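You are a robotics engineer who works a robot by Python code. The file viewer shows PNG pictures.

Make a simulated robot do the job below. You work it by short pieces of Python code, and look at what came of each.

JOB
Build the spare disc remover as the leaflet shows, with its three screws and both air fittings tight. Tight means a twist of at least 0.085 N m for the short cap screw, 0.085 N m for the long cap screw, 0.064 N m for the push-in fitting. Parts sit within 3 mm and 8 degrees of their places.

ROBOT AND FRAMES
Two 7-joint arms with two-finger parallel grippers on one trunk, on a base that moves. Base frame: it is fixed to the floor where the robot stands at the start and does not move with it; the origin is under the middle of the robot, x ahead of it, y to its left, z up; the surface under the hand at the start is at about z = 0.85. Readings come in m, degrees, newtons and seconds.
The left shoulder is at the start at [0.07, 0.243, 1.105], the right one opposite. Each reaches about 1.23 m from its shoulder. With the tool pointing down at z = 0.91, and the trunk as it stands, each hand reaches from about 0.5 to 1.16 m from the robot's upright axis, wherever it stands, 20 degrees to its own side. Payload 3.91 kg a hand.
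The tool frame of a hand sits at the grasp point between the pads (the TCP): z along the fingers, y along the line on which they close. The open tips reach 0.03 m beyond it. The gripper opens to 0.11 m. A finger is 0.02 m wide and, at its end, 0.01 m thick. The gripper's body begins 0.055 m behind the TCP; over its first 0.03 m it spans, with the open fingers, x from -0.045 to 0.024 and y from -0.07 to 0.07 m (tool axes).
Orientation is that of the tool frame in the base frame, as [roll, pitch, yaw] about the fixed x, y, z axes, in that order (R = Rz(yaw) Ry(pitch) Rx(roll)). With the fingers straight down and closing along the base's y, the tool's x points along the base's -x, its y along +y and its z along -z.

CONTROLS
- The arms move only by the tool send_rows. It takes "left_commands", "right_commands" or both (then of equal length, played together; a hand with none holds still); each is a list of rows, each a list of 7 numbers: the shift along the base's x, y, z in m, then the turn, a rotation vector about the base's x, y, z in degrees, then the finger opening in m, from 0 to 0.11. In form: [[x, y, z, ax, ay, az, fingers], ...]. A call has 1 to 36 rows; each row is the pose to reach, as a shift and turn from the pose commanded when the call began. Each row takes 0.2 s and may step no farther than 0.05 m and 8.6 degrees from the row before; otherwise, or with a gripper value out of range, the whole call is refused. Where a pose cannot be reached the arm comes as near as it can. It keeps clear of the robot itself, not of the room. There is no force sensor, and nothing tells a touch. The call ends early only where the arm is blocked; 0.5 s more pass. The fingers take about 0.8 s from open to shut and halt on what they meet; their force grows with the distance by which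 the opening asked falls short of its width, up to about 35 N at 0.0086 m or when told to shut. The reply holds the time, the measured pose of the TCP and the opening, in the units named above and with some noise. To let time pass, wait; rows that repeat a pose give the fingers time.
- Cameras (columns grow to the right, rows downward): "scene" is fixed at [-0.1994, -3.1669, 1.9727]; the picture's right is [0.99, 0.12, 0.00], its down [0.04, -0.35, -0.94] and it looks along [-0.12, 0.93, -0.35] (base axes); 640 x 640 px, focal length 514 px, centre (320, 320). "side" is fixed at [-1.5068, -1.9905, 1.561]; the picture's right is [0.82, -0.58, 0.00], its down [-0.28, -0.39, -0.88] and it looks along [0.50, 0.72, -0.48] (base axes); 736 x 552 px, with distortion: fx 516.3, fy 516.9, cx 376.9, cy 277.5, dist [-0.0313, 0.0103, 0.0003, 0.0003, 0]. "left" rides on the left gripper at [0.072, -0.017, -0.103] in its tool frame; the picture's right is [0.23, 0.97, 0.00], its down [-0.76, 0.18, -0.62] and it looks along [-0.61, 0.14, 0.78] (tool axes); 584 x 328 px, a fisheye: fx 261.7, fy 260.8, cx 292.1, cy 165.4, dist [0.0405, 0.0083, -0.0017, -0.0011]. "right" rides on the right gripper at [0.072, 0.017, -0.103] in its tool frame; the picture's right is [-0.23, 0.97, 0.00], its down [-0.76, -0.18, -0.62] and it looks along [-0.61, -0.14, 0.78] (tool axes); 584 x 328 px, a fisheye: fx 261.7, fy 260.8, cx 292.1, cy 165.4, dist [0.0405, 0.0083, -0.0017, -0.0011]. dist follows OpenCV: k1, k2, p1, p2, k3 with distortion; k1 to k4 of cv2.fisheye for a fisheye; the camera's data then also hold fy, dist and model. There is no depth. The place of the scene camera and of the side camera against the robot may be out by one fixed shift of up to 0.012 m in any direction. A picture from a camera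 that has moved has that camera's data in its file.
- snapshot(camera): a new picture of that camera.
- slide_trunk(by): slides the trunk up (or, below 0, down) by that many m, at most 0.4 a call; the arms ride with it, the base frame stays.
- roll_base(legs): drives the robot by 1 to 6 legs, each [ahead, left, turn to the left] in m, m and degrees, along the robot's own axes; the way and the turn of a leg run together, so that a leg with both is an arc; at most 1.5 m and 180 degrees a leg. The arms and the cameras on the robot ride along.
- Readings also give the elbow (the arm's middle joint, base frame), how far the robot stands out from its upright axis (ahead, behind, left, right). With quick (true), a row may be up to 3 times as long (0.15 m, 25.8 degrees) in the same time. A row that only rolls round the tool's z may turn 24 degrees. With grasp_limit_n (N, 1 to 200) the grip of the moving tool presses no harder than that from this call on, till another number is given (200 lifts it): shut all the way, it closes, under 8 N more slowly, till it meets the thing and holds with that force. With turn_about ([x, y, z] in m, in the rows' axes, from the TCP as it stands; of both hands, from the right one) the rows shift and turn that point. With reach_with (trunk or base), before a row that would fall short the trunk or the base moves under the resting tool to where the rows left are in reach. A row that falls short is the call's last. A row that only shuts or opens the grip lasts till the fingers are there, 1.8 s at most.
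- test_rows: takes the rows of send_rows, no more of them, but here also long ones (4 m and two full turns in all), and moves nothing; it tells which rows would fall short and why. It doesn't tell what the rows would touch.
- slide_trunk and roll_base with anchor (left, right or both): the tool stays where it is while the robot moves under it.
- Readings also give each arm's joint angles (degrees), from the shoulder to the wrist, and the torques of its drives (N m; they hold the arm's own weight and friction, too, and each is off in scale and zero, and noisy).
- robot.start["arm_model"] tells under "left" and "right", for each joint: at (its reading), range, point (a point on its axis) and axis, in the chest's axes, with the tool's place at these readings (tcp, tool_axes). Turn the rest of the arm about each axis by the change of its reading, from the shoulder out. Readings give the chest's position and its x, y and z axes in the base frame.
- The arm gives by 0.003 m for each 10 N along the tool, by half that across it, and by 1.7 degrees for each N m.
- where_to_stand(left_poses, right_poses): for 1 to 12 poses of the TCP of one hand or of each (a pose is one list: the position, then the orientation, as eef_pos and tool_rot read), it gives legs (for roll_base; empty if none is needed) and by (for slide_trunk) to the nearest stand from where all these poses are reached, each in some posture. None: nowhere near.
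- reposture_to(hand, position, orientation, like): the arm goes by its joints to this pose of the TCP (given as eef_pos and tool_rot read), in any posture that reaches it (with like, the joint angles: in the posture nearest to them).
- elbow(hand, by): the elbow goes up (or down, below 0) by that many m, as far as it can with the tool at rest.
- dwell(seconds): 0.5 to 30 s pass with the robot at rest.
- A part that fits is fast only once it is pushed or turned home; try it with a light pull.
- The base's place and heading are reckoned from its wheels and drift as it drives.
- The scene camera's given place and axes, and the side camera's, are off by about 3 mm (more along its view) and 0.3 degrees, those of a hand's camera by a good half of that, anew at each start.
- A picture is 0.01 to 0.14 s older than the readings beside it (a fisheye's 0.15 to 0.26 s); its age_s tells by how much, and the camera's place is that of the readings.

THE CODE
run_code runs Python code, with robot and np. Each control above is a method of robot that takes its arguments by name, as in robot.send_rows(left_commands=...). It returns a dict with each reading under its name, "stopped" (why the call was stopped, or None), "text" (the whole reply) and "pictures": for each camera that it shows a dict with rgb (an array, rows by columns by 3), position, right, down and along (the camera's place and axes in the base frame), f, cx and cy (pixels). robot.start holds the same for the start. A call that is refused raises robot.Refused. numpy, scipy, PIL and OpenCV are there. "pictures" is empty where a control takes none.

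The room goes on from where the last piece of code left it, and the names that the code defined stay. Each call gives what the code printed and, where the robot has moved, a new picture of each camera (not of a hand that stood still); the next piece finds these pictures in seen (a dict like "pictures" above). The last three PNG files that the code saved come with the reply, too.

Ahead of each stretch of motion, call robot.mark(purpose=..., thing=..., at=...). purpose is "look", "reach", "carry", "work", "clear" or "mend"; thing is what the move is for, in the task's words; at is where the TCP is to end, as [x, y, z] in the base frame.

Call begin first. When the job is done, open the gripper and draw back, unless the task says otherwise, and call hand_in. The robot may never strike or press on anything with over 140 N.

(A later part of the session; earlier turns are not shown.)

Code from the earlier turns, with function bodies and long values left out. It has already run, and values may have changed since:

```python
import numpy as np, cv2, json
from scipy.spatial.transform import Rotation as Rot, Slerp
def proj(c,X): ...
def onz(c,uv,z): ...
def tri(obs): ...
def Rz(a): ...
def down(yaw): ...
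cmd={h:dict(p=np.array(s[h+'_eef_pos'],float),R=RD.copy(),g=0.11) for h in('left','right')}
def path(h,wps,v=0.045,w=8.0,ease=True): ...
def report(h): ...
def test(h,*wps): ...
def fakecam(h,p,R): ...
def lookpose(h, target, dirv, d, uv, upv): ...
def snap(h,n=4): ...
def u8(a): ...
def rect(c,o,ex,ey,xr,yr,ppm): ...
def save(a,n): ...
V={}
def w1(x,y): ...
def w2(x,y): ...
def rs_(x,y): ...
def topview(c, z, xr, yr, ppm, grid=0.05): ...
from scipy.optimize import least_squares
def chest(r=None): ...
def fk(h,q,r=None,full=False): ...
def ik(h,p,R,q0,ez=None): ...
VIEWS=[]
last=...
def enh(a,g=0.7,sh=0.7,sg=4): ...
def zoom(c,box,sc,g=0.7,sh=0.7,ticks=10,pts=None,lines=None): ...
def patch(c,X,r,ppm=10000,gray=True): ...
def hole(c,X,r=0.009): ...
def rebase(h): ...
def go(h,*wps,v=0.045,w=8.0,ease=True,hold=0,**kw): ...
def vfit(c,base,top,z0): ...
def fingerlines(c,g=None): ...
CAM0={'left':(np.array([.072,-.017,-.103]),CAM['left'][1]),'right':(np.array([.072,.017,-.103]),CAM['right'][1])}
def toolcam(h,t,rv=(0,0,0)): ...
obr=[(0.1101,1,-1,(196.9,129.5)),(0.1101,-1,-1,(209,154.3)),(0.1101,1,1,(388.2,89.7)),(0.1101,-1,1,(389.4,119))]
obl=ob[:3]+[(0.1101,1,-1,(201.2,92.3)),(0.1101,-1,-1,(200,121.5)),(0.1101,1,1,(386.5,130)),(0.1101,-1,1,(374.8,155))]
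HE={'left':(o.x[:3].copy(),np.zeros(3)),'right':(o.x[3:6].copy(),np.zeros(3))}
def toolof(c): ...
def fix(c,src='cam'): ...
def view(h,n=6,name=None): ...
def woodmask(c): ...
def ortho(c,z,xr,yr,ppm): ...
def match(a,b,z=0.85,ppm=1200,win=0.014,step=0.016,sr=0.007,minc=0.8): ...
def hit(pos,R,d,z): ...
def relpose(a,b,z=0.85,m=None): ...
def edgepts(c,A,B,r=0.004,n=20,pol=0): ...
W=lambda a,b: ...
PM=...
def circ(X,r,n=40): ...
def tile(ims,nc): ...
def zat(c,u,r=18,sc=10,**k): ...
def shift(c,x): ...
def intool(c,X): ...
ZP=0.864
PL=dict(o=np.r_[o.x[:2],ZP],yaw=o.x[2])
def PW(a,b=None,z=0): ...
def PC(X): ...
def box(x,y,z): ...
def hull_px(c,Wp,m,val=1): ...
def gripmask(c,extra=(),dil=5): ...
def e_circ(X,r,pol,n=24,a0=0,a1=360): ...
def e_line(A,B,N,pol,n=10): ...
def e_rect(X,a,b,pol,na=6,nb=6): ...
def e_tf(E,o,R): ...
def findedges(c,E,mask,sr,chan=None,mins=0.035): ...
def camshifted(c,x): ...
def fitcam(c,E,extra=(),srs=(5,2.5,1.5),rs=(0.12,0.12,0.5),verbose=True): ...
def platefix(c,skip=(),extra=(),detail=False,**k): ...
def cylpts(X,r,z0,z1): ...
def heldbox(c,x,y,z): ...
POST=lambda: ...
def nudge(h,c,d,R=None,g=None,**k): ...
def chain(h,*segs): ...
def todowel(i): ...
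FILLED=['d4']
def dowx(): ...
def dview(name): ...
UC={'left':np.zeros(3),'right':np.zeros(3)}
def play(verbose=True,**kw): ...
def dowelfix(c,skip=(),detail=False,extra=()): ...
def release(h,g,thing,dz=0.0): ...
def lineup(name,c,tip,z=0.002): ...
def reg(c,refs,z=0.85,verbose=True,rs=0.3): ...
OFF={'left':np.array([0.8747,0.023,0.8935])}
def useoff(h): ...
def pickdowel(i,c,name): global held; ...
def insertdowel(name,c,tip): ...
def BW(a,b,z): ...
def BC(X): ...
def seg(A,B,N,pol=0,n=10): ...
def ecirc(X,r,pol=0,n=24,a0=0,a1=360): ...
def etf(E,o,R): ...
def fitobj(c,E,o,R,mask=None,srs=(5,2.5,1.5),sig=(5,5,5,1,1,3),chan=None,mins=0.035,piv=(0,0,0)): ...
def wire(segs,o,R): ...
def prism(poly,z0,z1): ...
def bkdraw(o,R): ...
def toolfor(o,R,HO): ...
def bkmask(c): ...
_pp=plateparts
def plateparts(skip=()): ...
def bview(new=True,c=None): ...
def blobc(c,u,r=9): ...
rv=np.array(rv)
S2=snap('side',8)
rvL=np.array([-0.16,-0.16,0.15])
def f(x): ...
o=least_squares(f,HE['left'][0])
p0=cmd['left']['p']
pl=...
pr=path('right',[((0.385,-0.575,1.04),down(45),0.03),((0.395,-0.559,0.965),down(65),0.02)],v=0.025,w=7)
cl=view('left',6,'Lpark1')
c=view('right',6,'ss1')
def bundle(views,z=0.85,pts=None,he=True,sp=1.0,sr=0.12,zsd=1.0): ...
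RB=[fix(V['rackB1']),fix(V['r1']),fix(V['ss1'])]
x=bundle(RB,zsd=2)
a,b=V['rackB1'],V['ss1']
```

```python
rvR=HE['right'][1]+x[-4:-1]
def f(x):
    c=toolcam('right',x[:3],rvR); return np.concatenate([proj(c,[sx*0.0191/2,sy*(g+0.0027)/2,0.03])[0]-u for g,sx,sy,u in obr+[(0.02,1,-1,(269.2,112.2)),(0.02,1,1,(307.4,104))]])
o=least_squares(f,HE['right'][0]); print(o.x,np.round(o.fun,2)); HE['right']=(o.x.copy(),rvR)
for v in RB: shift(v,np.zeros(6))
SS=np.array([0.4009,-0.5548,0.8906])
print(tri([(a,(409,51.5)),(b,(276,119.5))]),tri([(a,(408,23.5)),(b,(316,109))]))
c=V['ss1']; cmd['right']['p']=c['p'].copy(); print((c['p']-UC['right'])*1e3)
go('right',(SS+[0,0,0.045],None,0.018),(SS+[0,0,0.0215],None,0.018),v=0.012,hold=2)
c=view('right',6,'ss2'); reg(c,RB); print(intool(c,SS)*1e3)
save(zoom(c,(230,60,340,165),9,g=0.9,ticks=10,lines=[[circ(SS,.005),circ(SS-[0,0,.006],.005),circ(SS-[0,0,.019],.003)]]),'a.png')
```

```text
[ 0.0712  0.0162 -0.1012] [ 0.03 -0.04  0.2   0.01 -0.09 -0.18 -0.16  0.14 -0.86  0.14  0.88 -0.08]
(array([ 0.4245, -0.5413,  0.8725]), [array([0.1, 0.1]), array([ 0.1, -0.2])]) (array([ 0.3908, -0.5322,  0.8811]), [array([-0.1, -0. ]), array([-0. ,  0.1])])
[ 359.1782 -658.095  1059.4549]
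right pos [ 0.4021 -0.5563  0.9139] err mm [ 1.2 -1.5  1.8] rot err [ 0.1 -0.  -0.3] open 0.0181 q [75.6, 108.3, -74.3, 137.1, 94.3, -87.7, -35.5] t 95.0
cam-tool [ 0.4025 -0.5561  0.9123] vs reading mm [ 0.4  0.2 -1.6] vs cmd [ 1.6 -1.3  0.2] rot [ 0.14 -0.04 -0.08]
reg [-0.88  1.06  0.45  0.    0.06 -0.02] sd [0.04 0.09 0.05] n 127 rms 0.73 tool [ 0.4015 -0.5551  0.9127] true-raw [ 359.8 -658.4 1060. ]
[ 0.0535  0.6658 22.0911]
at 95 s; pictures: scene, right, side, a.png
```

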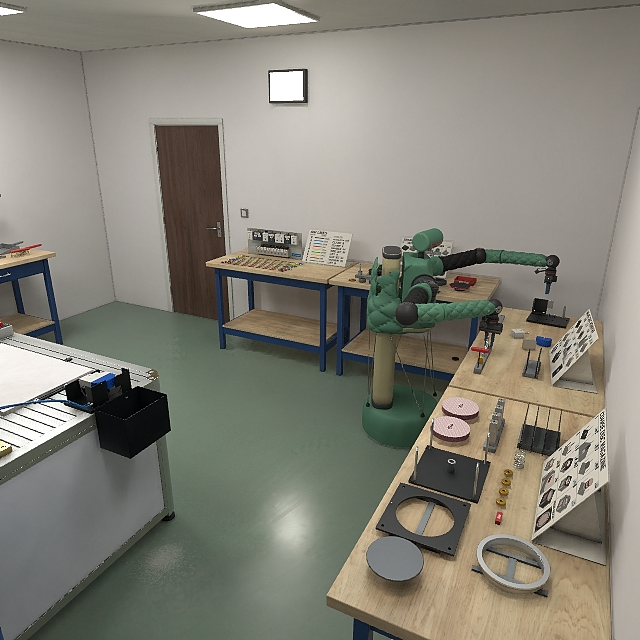

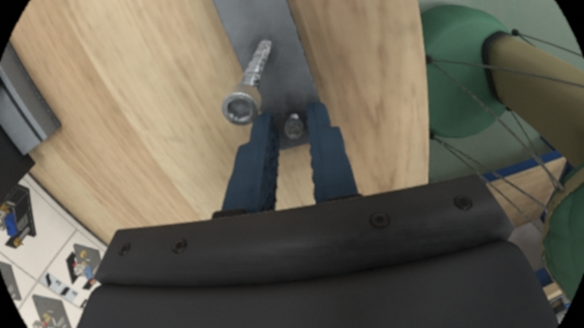

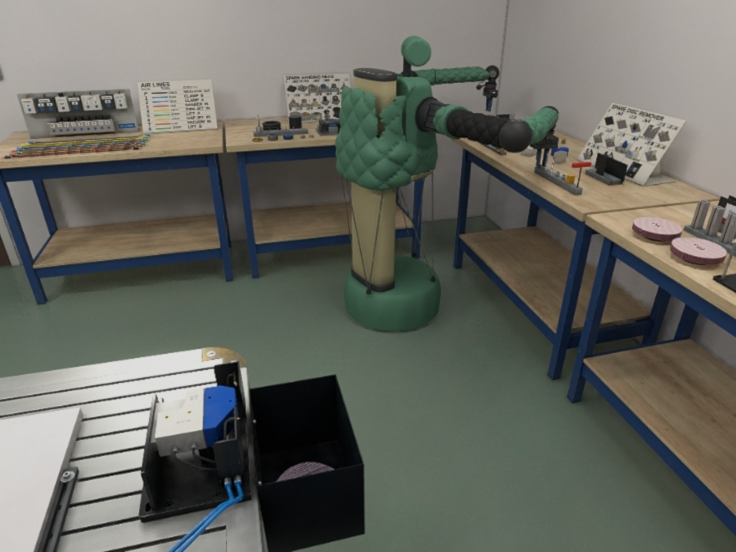

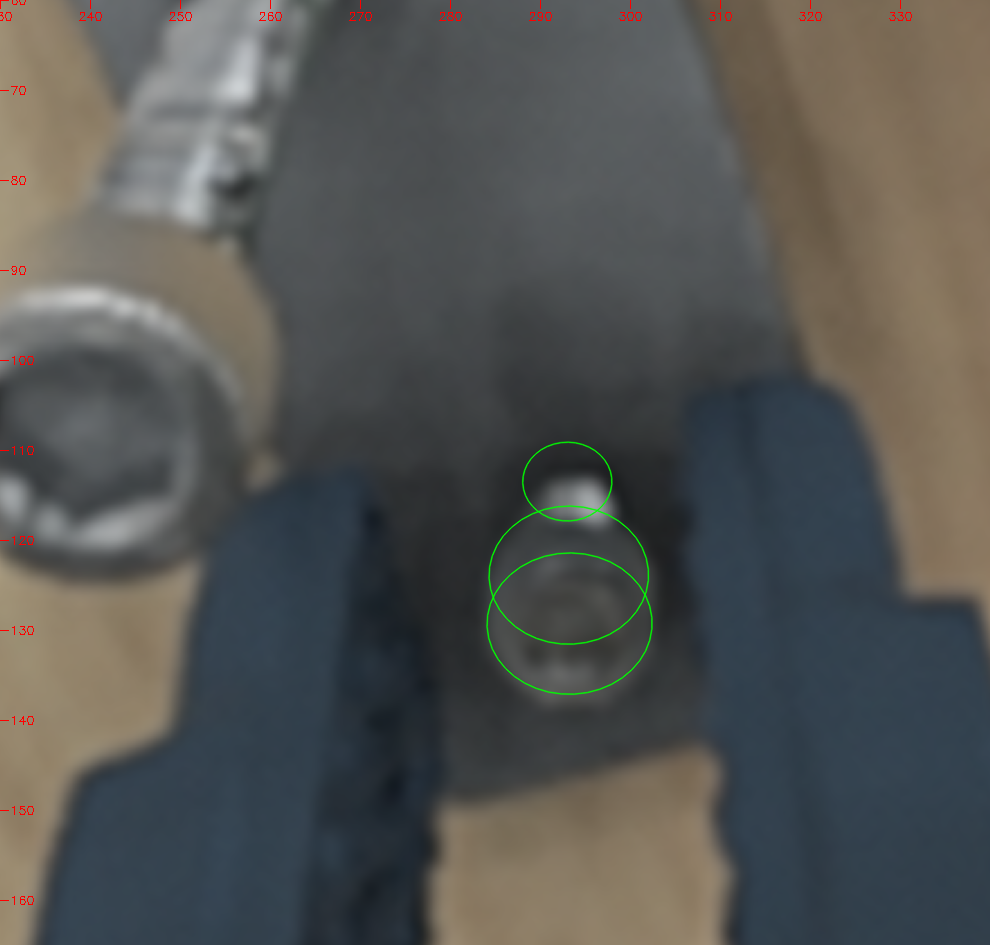

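```python
OFF['right']=np.array([0.3595,-0.6583,1.0598])
go('right',(cmd['right']['p']+c['M']@[0,0.0005,0.0005],None,0.0),hold=1,grasp_limit_n=25)
c=view('right',6,'ss3'); reg(c,RB+[V['ss2']]); hs=intool(c,SS); print(hs*1e3)
def scr(c,hs,L,d=0.006):
    return [circ(c['p']+c['M']@(hs+[0,0,z]),r) for z,r in((0,.005),(.006,.005),(L,d/2))]
im1=zoom(c,(265,90,320,150),10,g=0.7,ticks=5,lines=[scr(c,hs,0.026)])
robot.mark(purpose='carry',thing='short cap screw to the bracket',at=list(map(float,PW(28,0,50))))
p0=cmd['right']['p']
go('right',(p0+[0,0,0.03],None,None),(p0+[0.012,0.022,0.06],None,None),v=0.012,hold=2)
c=view('right',8,'ss4')
im2=zoom(c,(265,90,320,150),10,g=0.7,ticks=5,lines=[scr(c,hs,0.026)]); im3=zoom(c,(265,90,320,150),10,g=0.7,ticks=5)
save(tile([im1,im2,im3],3),'a.png')
```

```text
right pos [ 0.4017 -0.5563  0.9137] err mm [ 1.3 -1.7  2.1] rot err [ 0.3  0.1 -0.1] open 0.0091 q [75.6, 108.3, -74.4, 137.1, 94.5, -87.7, -35.5] t 96.0
cam-tool [ 0.4023 -0.5561  0.9131] vs reading mm [ 0.6  0.2 -0.6] vs cmd [ 1.8 -1.5  1.5] rot [ 0.38  0.15 -0.1 ]
reg [-1.12  1.23 -0.43 -0.12 -0.04 -0.01] sd [0.03 0.05 0.03] n 215 rms 0.74 tool [ 0.4012 -0.5551  0.9125] true-raw [ 360.  -658.6 1060.4]
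[-0.0836  0.3462 21.9485]
right pos [ 0.4112 -0.5344  0.973 ] err mm [-1.2 -1.8  1.4] rot err [ 0.3  0.1 -0.1] open 0.0091 q [77.3, 105.0, -66.0, 137.0, 100.8, -95.2, -31.6] t 97.9
cam-tool [ 0.4121 -0.5345  0.9725] vs reading mm [ 0.9 -0.1 -0.5] vs cmd [-0.4 -1.9  0.9] rot [ 0.31  0.05 -0.15]
at 98 s; pictures: scene, right, side, a.png
```

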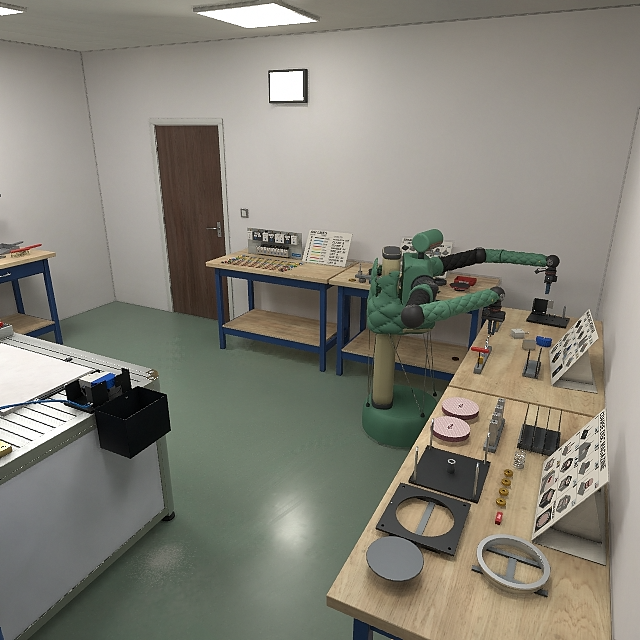

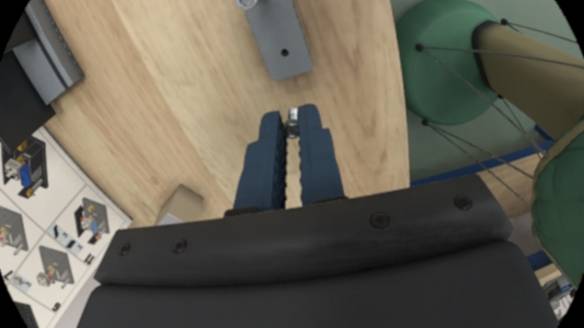

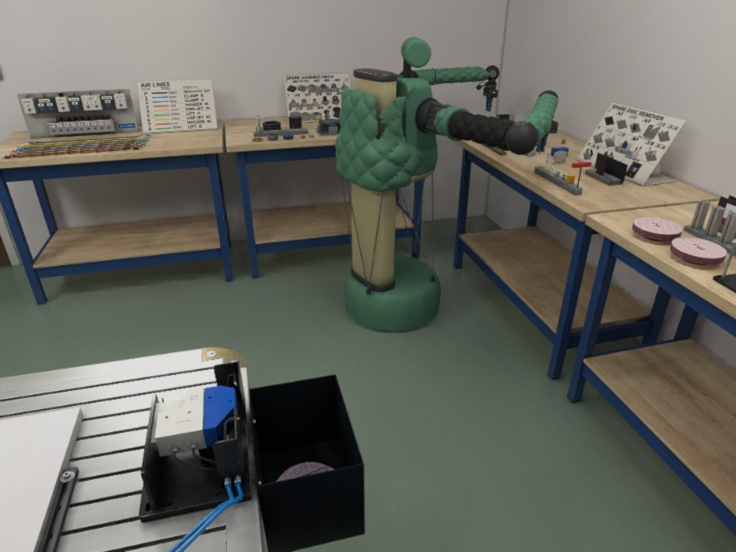

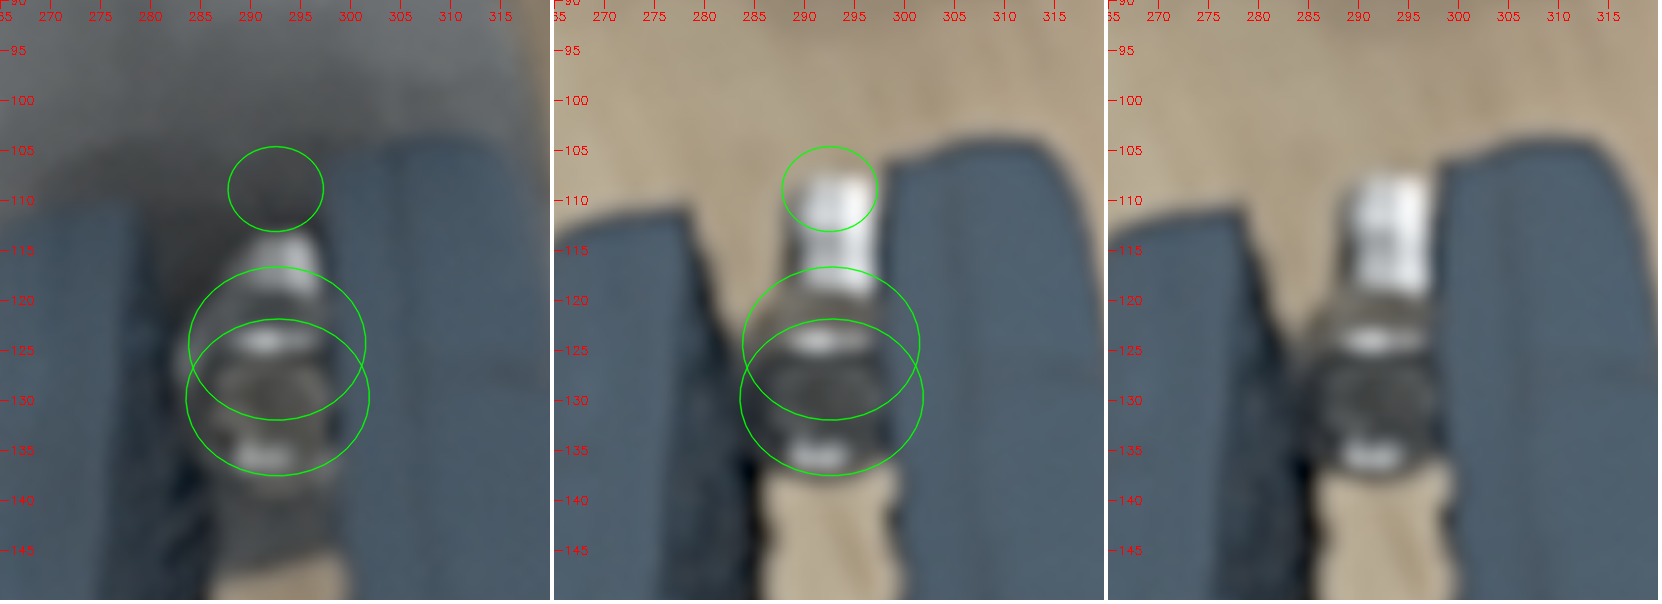

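```python
hs=np.array([-0.0003,0.0002,0.022]); LS=0.0223
useoff('right'); Rr=down(PL['yaw']+90); tg=PW(28,0,15)-Rr@(hs+[0,0,LS])
wps=[((0.47,-0.46,1.0),None,None),(PW(28,-110,105),Rr,None),(PW(28,-30,78),Rr,None),(tg+[0,0,0.006],Rr,None)]
test('right',*wps)
ps=chain('right',(wps,dict(v=0.04)),([(tg,Rr,None)],dict(v=0.006,ease=False)))
play(right=ps+[ps[-1]]*2)
c=view('right',6,'ss5')
save(zoom(c,(130,0,480,200),4.4,g=0.5,ticks=20,pts=[PW(n) for n in PM]+[PW(28,0,7)],lines=[scr(c,hs,LS),[circ(PW(n,17.4),.005) for n in FILLED]]),'a.png')
```

```text
every row is in reach
right pos [0.8253 0.0563 0.925 ] err mm [ 0.5 -3.7  1.7] rot err [ 0.1  0.2 -0. ] open 0.0091 q [86.5, 19.6, -80.1, 88.0, 85.8, -98.2, 2.5] t 103.6
cam-tool [0.8243 0.0568 0.9239] vs reading mm [-1.   0.5 -1.1] vs cmd [-0.5 -3.3  0.6] rot [ 0.11 -0.03  0.08]
at 104 s; pictures: scene, right, side, a.png
```

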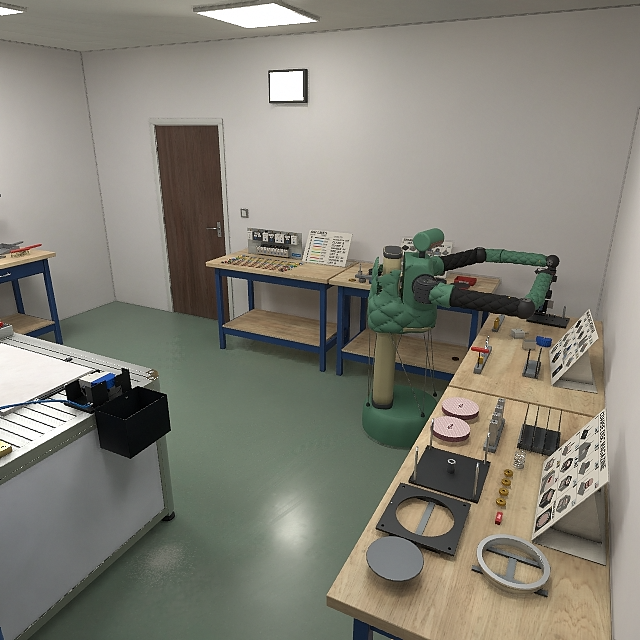

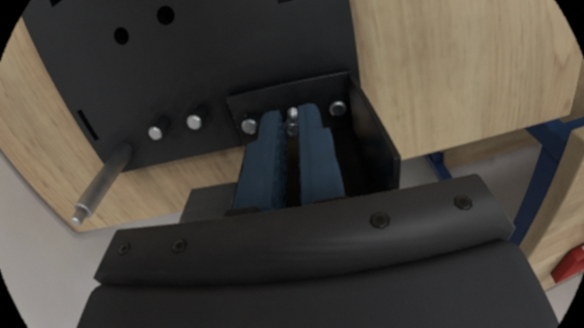

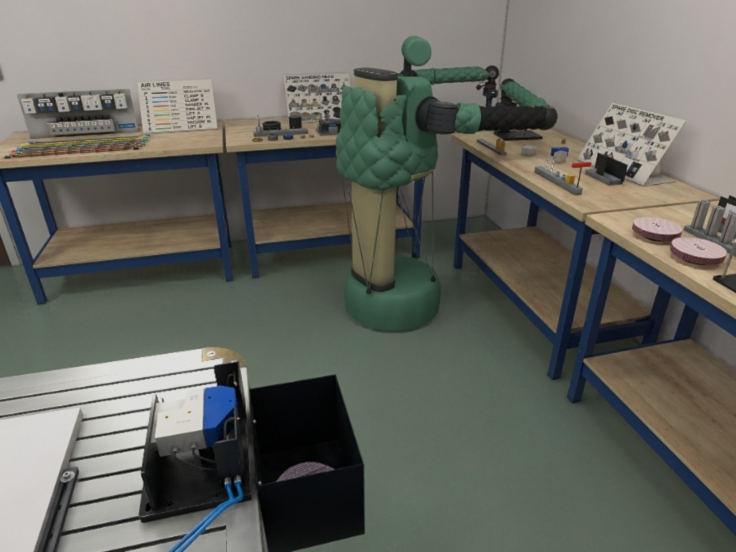

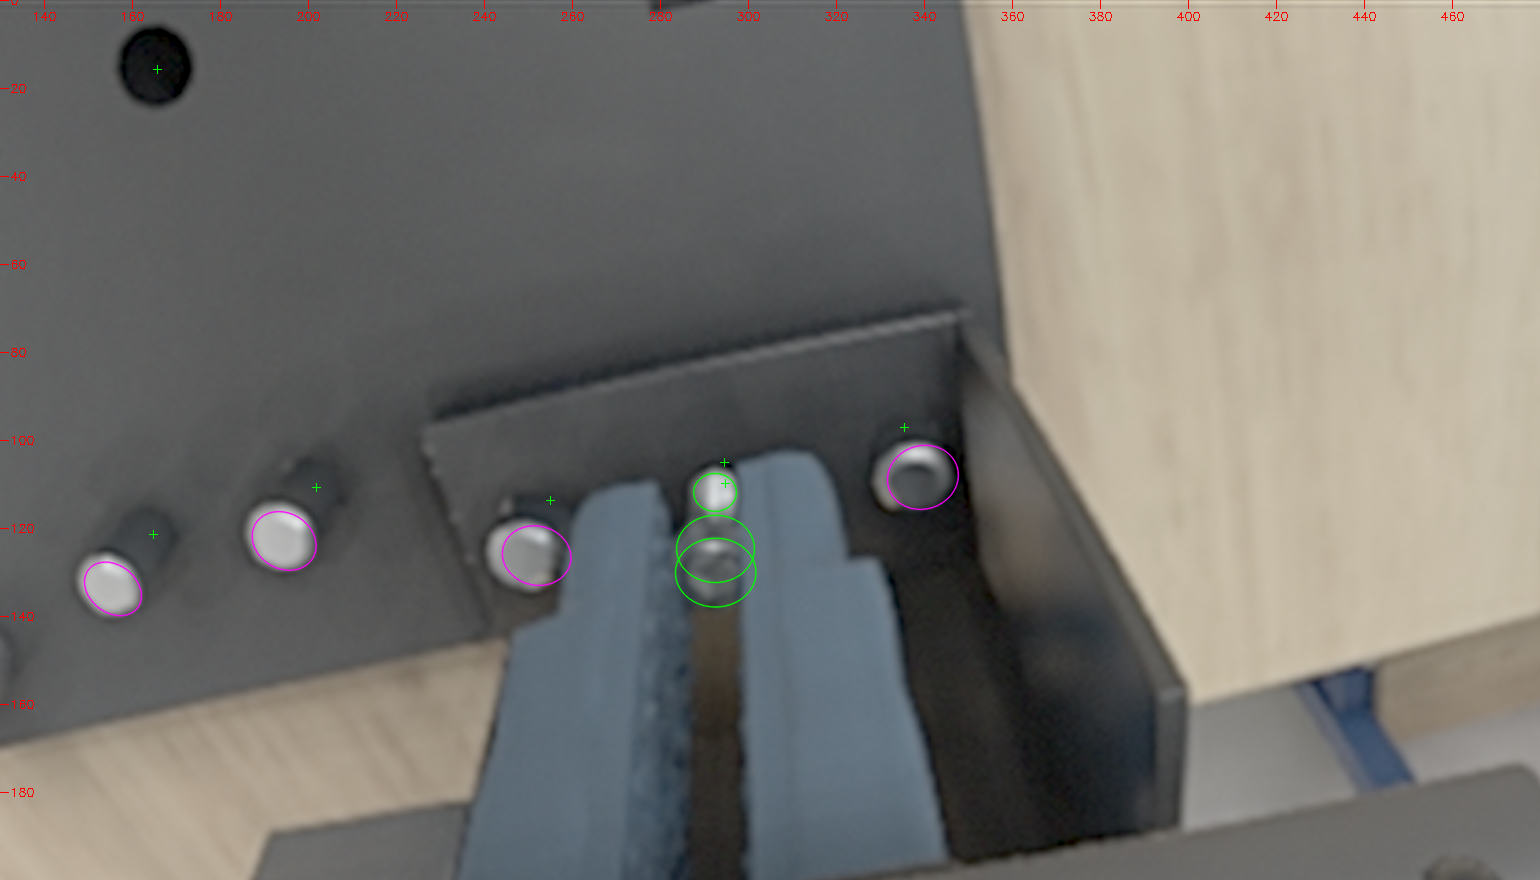

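```python
TOPS=['d1','d2','d3','d4']
def plateparts(skip=()):
    D=_pp(skip)
    for n in TOPS: D[n+'top']=e_circ(PW(n,17.0),5.25e-3,-1,20)
    return D
def pbox(x,y,z): return np.array([PW(a,b,c_) for a in x for b in y for c_ in z])
BKM=lambda: [pbox((-12,-8),(-19,24),(0,96)),pbox((-12,69),(20,24),(0,96)),pbox((66,102),(20,24),(42,96))]
FILLED=['d1','d2','d3','d4','sc']
def sview(new=True,c=None):
    c=view('right',6) if new else fix(c)
    platefix(c,skip=FILLED,extra=BKM()+[POST()],detail=True,rs=(.3,.3,1))
    tip=c['p']+c['M']@(hs+[0,0,LS]); print('tip',np.round(PC(tip),2),'true-raw',np.round((c['p']-UC['right'])*1e3,1))
    print('d1,d2 seen at',[np.round(PC(onz(c,blobc(c,proj(c,PW(n,17))[0],11),ZP+.017)[0])[:2],1) for n in TOPS])
    return c,tip,zoom(c,(230,65,360,150),7,g=0.5,ticks=10,lines=[scr(c,hs,LS),[circ(PW(n,17),.005) for n in TOPS]+[circ(PW(28,0,7),.0033),np.linspace(PW(-11,-18.3,7),PW(67.5,-18.3,7),8)]])
c,tip,im=sview(False,c); save(im,'a.png')
```

```text
fit [ 0.4  -0.24  0.35  0.13  0.21  0.33] sd [0.24 0.44 0.18 0.13 0.08 0.05] n 184 med 0.22 out 17
  s1 24 0.09 0.11;  s2 24 0.2 0.09;  sq 2 -0.16 0.0;  slotB 4 0.07 0.37;  slotC 24 -0.03 0.32;  L 14 -0.1 0.1;  F 21 -0.45 0.07;  N 7 -0.08 0.05;  d1top 17 0.28 0.82;  d2top 7 -0.65 0.93;  d3top 20 0.14 0.44;  d4top 20 0.19 0.25;
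tool in plate mm [28.72 -3.37 60.25] tilt [ 0.33  0.1  90.41]
tip [28.3  -2.96 15.95] true-raw [ 358.7 -661.3 1060.8]
d1,d2 seen at [array([ 0.9, -2.5]), array([57.6, -0.4]), array([ 91.9, -12.3]), array([124. , -12.1])]
at 104 s; pictures: a.png
```

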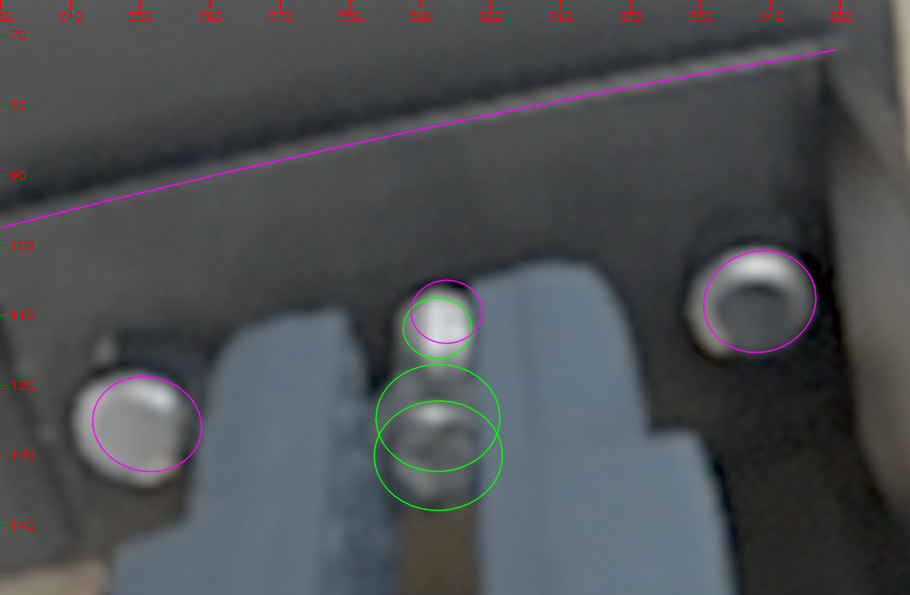

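```python
TOPS=['d3','d4']
c,tip,im=sview(False,c)
go('right',(cmd['right']['p']+PW(28.4,0,10)-tip,None,None),v=0.004,ease=False,hold=2)
c,tip,im=sview(); save(im,'a.png')
```

```text
fit [ 0.47 -0.36  0.33  0.19  0.22  0.31] sd [0.26 0.42 0.18 0.12 0.09 0.06] n 160 med 0.21 out 4
  s1 24 0.1 0.09;  s2 24 0.2 0.12;  sq 2 -0.27 0.0;  slotB 4 0.11 0.47;  slotC 24 -0.05 0.35;  L 14 -0.12 0.14;  F 21 -0.36 0.09;  N 7 -0.03 0.05;  d3top 20 0.25 0.47;  d4top 20 0.15 0.26;
tool in plate mm [28.82 -3.37 60.28] tilt [ 0.39  0.09 90.39]
tip [28.38 -2.93 15.98] true-raw [ 358.8 -661.3 1060.8]
d1,d2 seen at [array([ 92. , -12.3]), array([124. , -12.1])]
right pos [0.8269 0.0581 0.9178] err mm [ 0.9 -4.6  0.5] rot err [ 0.1  0.2 -0. ] open 0.0091 q [86.1, 19.3, -80.3, 87.7, 85.5, -97.9, 2.4] t 104.5
cam-tool [0.8262 0.0586 0.9185] vs reading mm [-0.7  0.5  0.7] vs cmd [ 0.2 -4.1  1.1] rot [ 0.11 -0.06  0.13]
fit [-0.12  1.08 -0.5   0.12  0.3   0.3 ] sd [0.25 0.4  0.18 0.11 0.09 0.07] n 155 med 0.2 out 2
  s1 24 0.1 0.09;  s2 24 0.19 0.12;  slotB 2 -0.01 0.52;  slotC 24 0.06 0.34;  L 14 -0.09 0.18;  F 20 -0.42 0.09;  N 7 0.02 0.1;  d3top 20 0.3 0.29;  d4top 20 0.1 0.18;
tool in plate mm [28.57 -0.01 53.85] tilt [ 0.33  0.16 90.43]
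tip [28.13  0.37  9.56] true-raw [ 358.7 -660.8 1060.3]
d1,d2 seen at [array([ 92. , -12.2]), array([123.9, -12.2])]
at 105 s; pictures: scene, right, side, a.png
```

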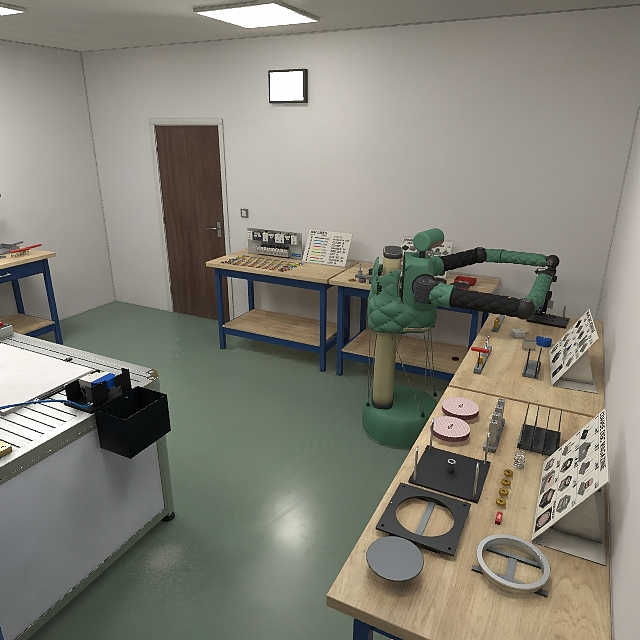

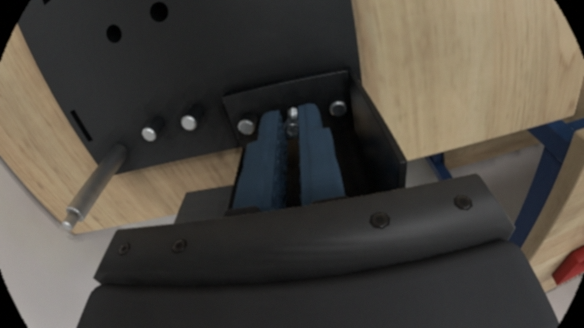

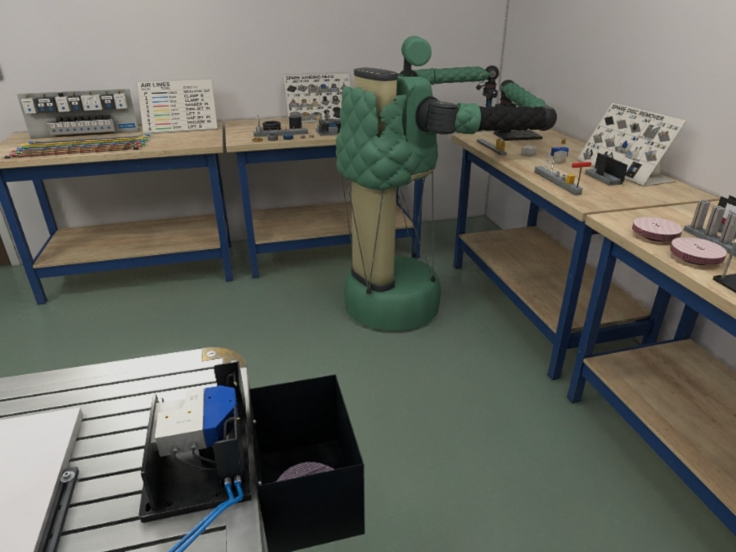

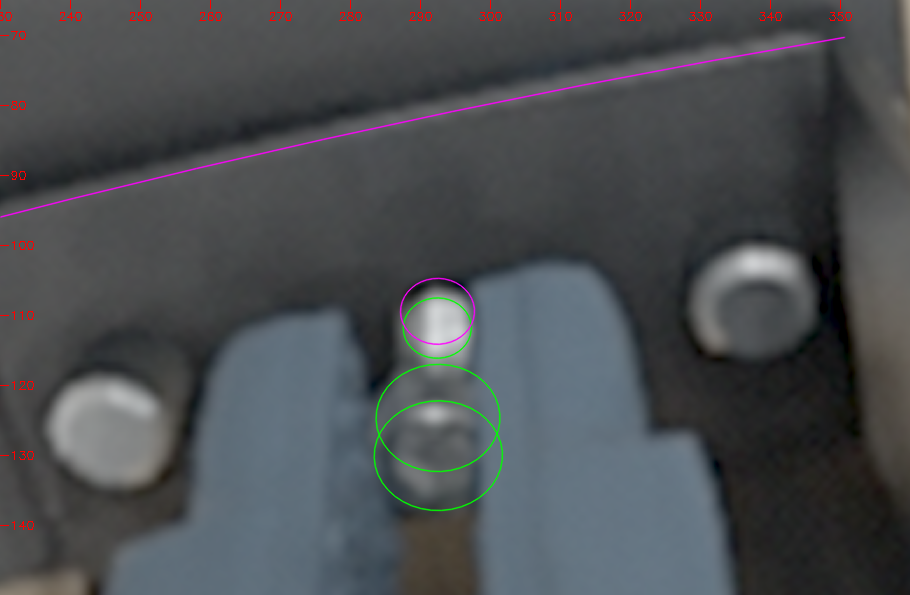

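```python
d=PW(28.5,0.1,0)-tip; p=cmd['right']['p']+[d[0],d[1],0]
go('right',(p+[0,0,-0.001],None,None),(p+[0,0,-0.007],None,None),v=0.002,ease=False,hold=2)
c,tip,im=sview(); ims=[im]; print(last['right_joint torques'])
if PC(tip)[2]<4.2:
    go('right',(cmd['right']['p']+[0,0,-0.0055],None,None),v=0.002,ease=False,hold=2)
    c,tip,im=sview(); ims.append(im); print(last['right_joint torques'])
save(tile(ims,1),'a.png')
```

```text
right pos [0.8265 0.0616 0.9109] err mm [ 0.2 -0.7  0.6] rot err [ 0.   0.1 -0. ] open 0.0091 q [85.7, 19.3, -80.5, 87.8, 85.0, -97.6, 2.5] t 105.8
cam-tool [0.826  0.0602 0.9109] vs reading mm [-0.5 -1.4 -0. ] vs cmd [-0.3 -2.1  0.6] rot [-0.01 -0.    0.06]
fit [-1.07 -0.06 -0.66  0.1   0.15  0.33] sd [0.2  0.36 0.16 0.11 0.07 0.06] n 153 med 0.14 out 0
  s1 24 0.11 0.09;  s2 24 0.19 0.1;  slotB 3 -0.23 0.29;  slotC 24 -0.03 0.28;  L 15 -0.01 0.2;  F 19 -0.55 0.05;  N 7 0.05 0.05;  d3top 17 0.1 0.18;  d4top 20 0.1 0.13;
tool in plate mm [27.56 -0.07 46.22] tilt [ 0.15  0.12 90.39]
tip [27.23  0.25  1.92] true-raw [ 357.5 -660.1 1059.7]
d1,d2 seen at [array([ 92.1, -12.3]), array([124. , -12.1])]
[58.03, -0.63, 17.42, 1.21, 0.84, -0.17, -0.03]
right pos [0.8262 0.0612 0.9058] err mm [-0.1 -1.1  1. ] rot err [-0.   0.1 -0. ] open 0.0092 q [85.3, 19.2, -80.6, 87.6, 84.7, -97.3, 2.3] t 107.1
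cam-tool [0.8263 0.0597 0.9044] vs reading mm [ 0.1 -1.5 -1.4] vs cmd [ 0.1 -2.5 -0.4] rot [-0.06 -0.09  0.16]
fit [-0.39  0.57 -0.07  0.25  0.25  0.25] sd [0.2  0.37 0.16 0.11 0.07 0.06] n 152 med 0.18 out 0
  s1 24 0.08 0.07;  s2 24 0.16 0.09;  slotB 1 -0.4 0.0;  slotC 24 0.01 0.33;  L 15 -0.02 0.15;  F 18 -0.4 0.06;  N 7 0.0 0.1;  d3top 19 0.25 0.27;  d4top 20 0.03 0.21;
tool in plate mm [28.23  0.7  40.4 ] tilt [ 0.26  0.1  90.41]
tip [27.85  1.08 -3.9 ] true-raw [ 358.5 -659.6 1059.4]
d1,d2 seen at [array([ 92. , -12.3]), array([123.9, -12.1])]
[56.8, -1.43, 17.56, 1.86, 0.13, 0.09, 0.02]
at 107 s; pictures: scene, right, side, a.png
```

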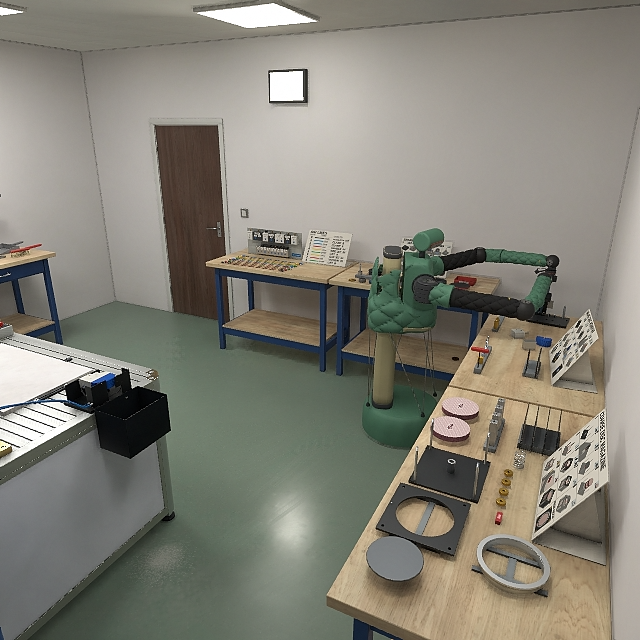

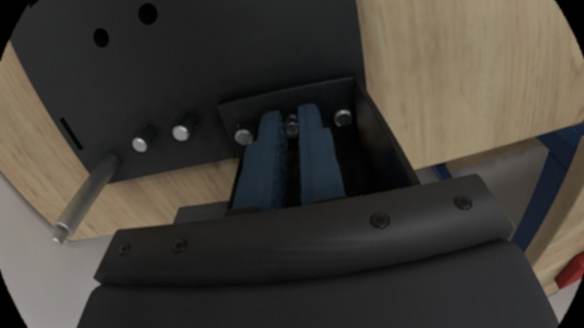

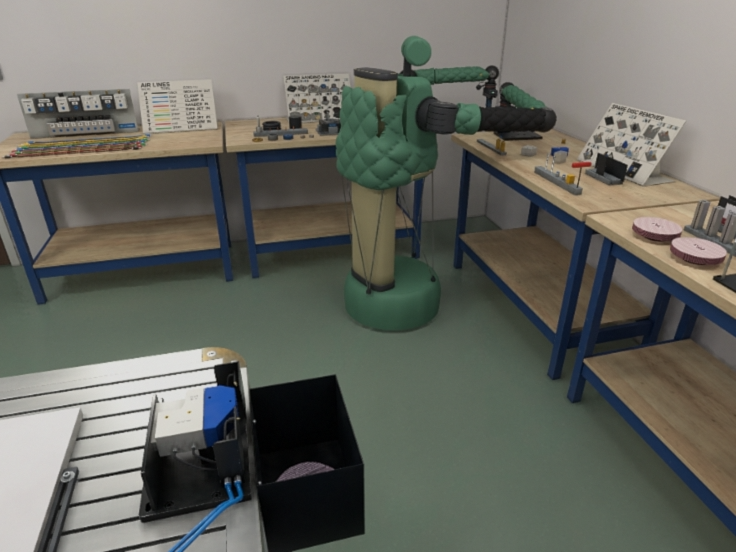

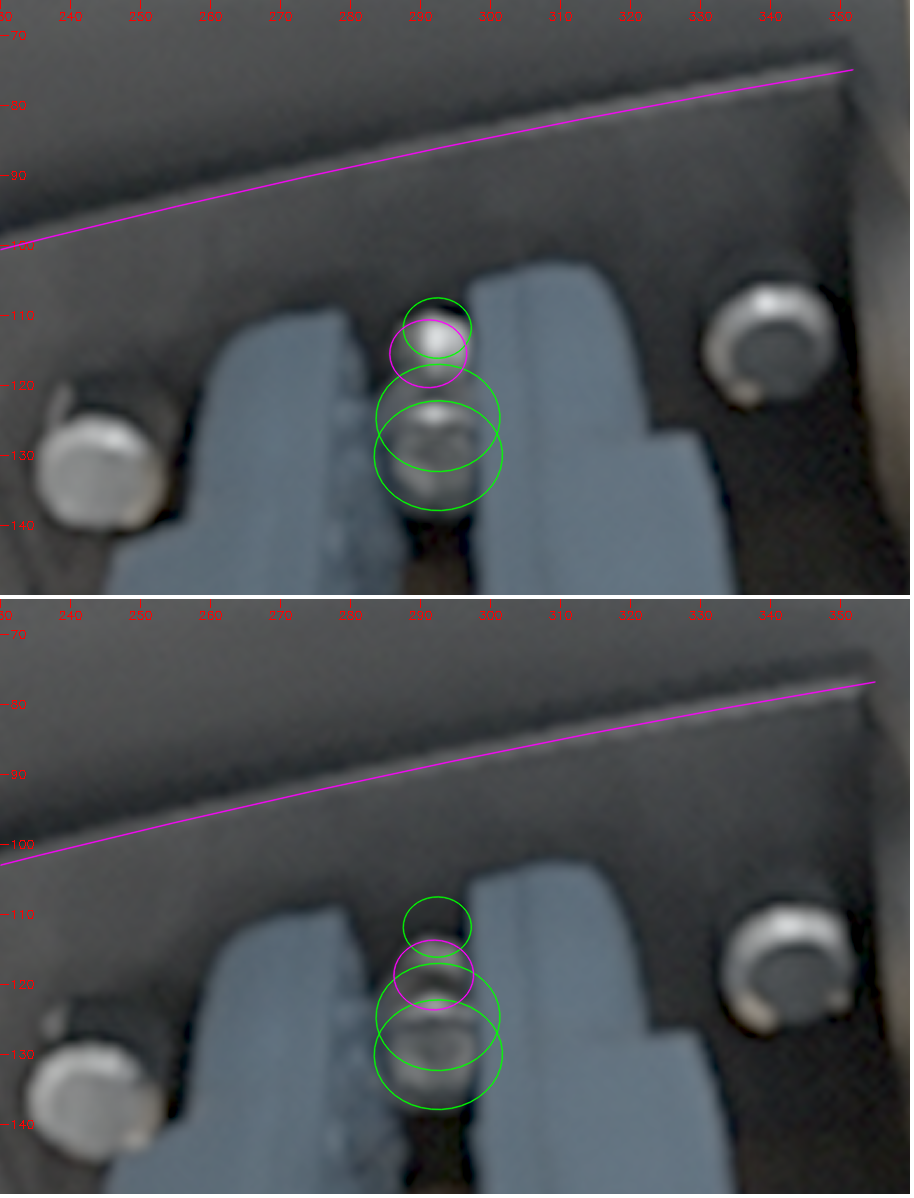

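```python
robot.mark(purpose='clear',thing='short cap screw',at=list(map(float,PW(28,-10,100))))
go('right',(cmd['right']['p']+Rz(PL['yaw'])@[0,-0.0006,0],None,0.016),hold=1)
c,tip,im1=sview(); V['ss6']=c
p0=cmd['right']['p']
go('right',(p0+[0,0,0.025],None,None),(PW(28,-12,85),None,0.02),v=0.012,hold=2)
c,tip,im2=sview(); V['ss7']=c
def headdraw(X): return [circ(X,.005),circ(X,.003)]
ims=[zat(V[k],PW(28,0,16),18,14,g=0.6,lines=[headdraw(PW(28,0,z)) for z in(17,)]) for k in('ss6','ss7')]
save(tile(ims,2),'a.png')
```

```text
right pos [0.8263 0.061  0.9058] err mm [ 0.3 -0.7  1. ] rot err [-0.   0.1 -0. ] open 0.0161 q [85.3, 19.2, -80.6, 87.6, 84.6, -97.3, 2.3] t 107.9
cam-tool [0.8265 0.0597 0.9044] vs reading mm [ 0.2 -1.3 -1.4] vs cmd [ 0.5 -2.1 -0.4] rot [-0.11 -0.11  0.2 ]
fit [-0.45  0.86  0.    0.12  0.25  0.22] sd [0.18 0.35 0.15 0.11 0.07 0.06] n 152 med 0.18 out 0
  s1 24 0.09 0.07;  s2 24 0.19 0.13;  slotB 1 -0.21 0.0;  slotC 24 -0.01 0.27;  L 14 -0.0 0.18;  F 18 -0.48 0.06;  N 7 0.02 0.12;  d3top 20 0.2 0.2;  d4top 20 0.05 0.21;
tool in plate mm [28.4   0.76 40.3 ] tilt [ 0.06  0.14 90.42]
tip [28.1   1.01 -4.  ] true-raw [ 358.9 -659.1 1059.3]
d1,d2 seen at [array([ 91.9, -12.2]), array([124. , -12.2])]
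right pos [0.8186 0.0485 0.9477] err mm [-1.1 -1.  -1.3] rot err [-0.2  0.2  0.2] open 0.0202 q [87.3, 20.3, -78.7, 89.0, 86.7, -100.2, 2.8] t 110.1
cam-tool [0.8199 0.0482 0.9482] vs reading mm [ 1.3 -0.3  0.5] vs cmd [ 0.2 -1.3 -0.8] rot [-0.25  0.12  0.22]
fit [-0.31 -0.32 -0.33  0.42  0.27  0.28] sd [0.37 0.4  0.25 0.11 0.11 0.05] n 177 med 0.2 out 2
  s1 24 0.19 0.08;  s2 24 0.3 0.12;  sq 9 -0.09 0.66;  slotB 11 -0.14 0.38;  slotC 24 0.0 0.37;  L 12 -0.06 0.15;  R 2 -0.2 0.05;  F 23 -0.35 0.11;  N 8 -0.01 0.1;  d3top 20 0.1 0.11;  d4top 20 0.1 0.15;
tool in plate mm [ 27.45 -12.94  84.13] tilt [ 0.32  0.34 90.5 ]
tip [ 26.92 -12.65  39.83] true-raw [ 358.6 -658.9 1058.9]
d1,d2 seen at [array([ 92. , -12.1]), array([124. , -12.1])]
at 110 s; pictures: scene, right, side, a.png
```

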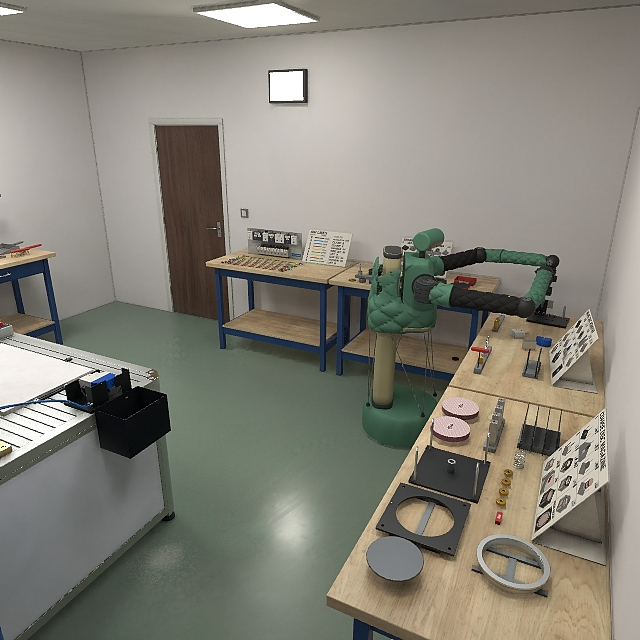

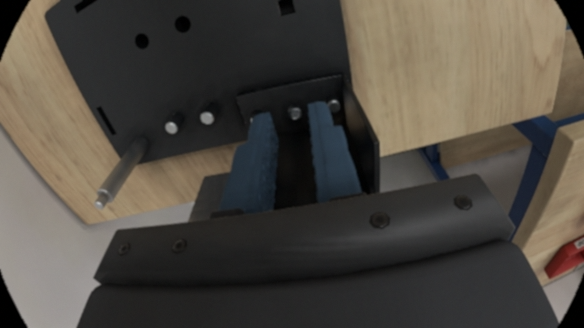

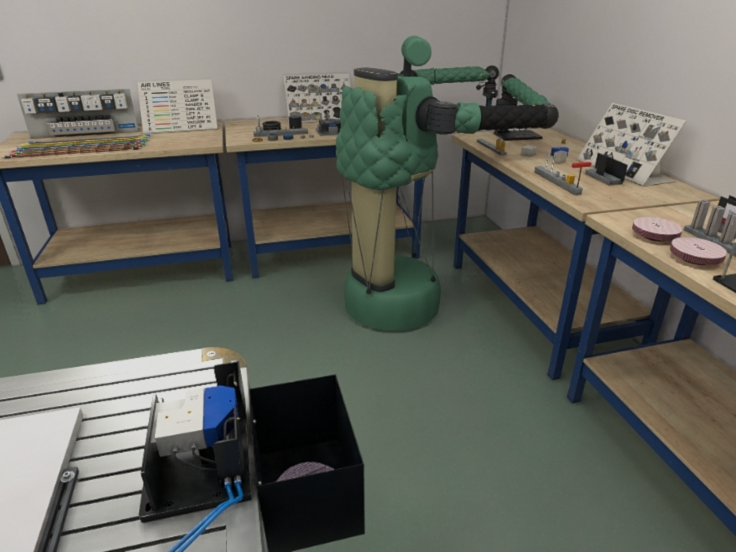

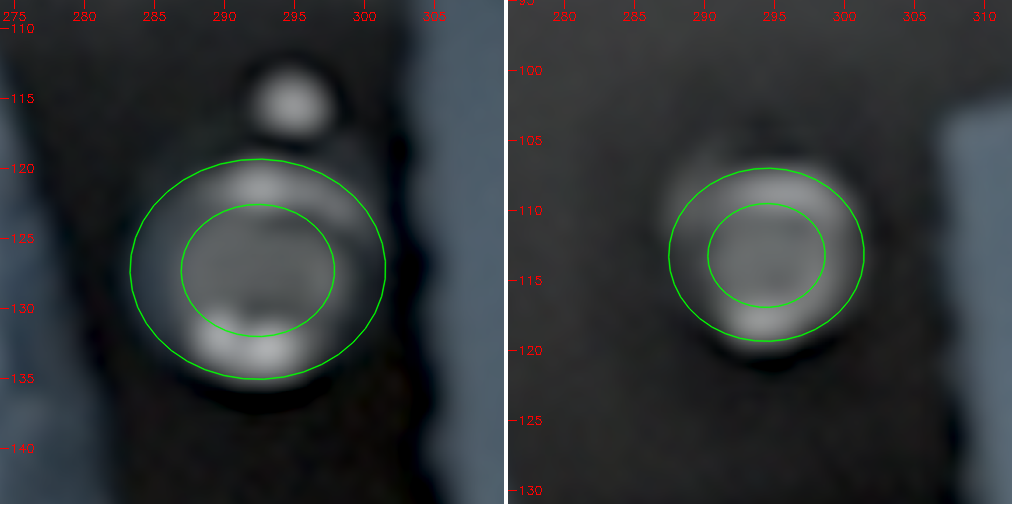

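```python
a=V['rackB1']
print(vfit(a,(157.8,96),(119,134),0.876), onz(a,[(101,102),(139,166)],0.966))
OFF['rightP']=np.array([0.3586,-0.6595,1.0595])
useoff('right')
K0=np.array([0.304,-0.822,0.966])
robot.mark(purpose='reach',thing='T-handle hex key',at=[0.304,-0.822,0.988])
wps=[(PW(28,-60,150),None,0.03),((0.62,-0.25,1.05),down(68),0.08),((0.33,-0.76,1.05),down(70),0.11),((0.309,-0.807,1.04),down(70),0.11)]
test('right',*wps)
go('right',*wps,hold=2)
c=view('right',6,'k1'); reg(c,RB)
save(zoom(c,(170,20,420,190),6,g=0.9,ticks=10,pts=[K0,K0*[1,1,0]+[0,0,.876]]),'a.png')
```

```text
(array([ 0.3034, -0.8221,  0.876 ]), np.float64(0.9685949412679381), array([1.348 , 1.2098])) [[ 0.2673 -0.8116  0.966 ]
 [ 0.3402 -0.8396  0.966 ]]
every row is in reach
right pos [ 0.3097 -0.81    1.0409] err mm [ 0.7 -3.   0.9] rot err [-0.1  0.1 -0.1] open 0.1098 q [80.3, 121.9, -68.1, 114.2, 100.2, -100.1, -75.7] t 116.1
cam-tool [ 0.3109 -0.8091  1.0409] vs reading mm [1.2 0.9 0. ] vs cmd [ 1.9 -2.1  0.9] rot [ 0.03  0.12 -0.11]
reg [-2.31  0.54  0.03 -0.07  0.07  0.02] sd [0.08 0.12 0.09] n 211 rms 0.96 tool [ 0.3085 -0.8087  1.0408] true-raw [ 359.  -660.  1060.6]
at 116 s; pictures: scene, right, side, a.png
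```

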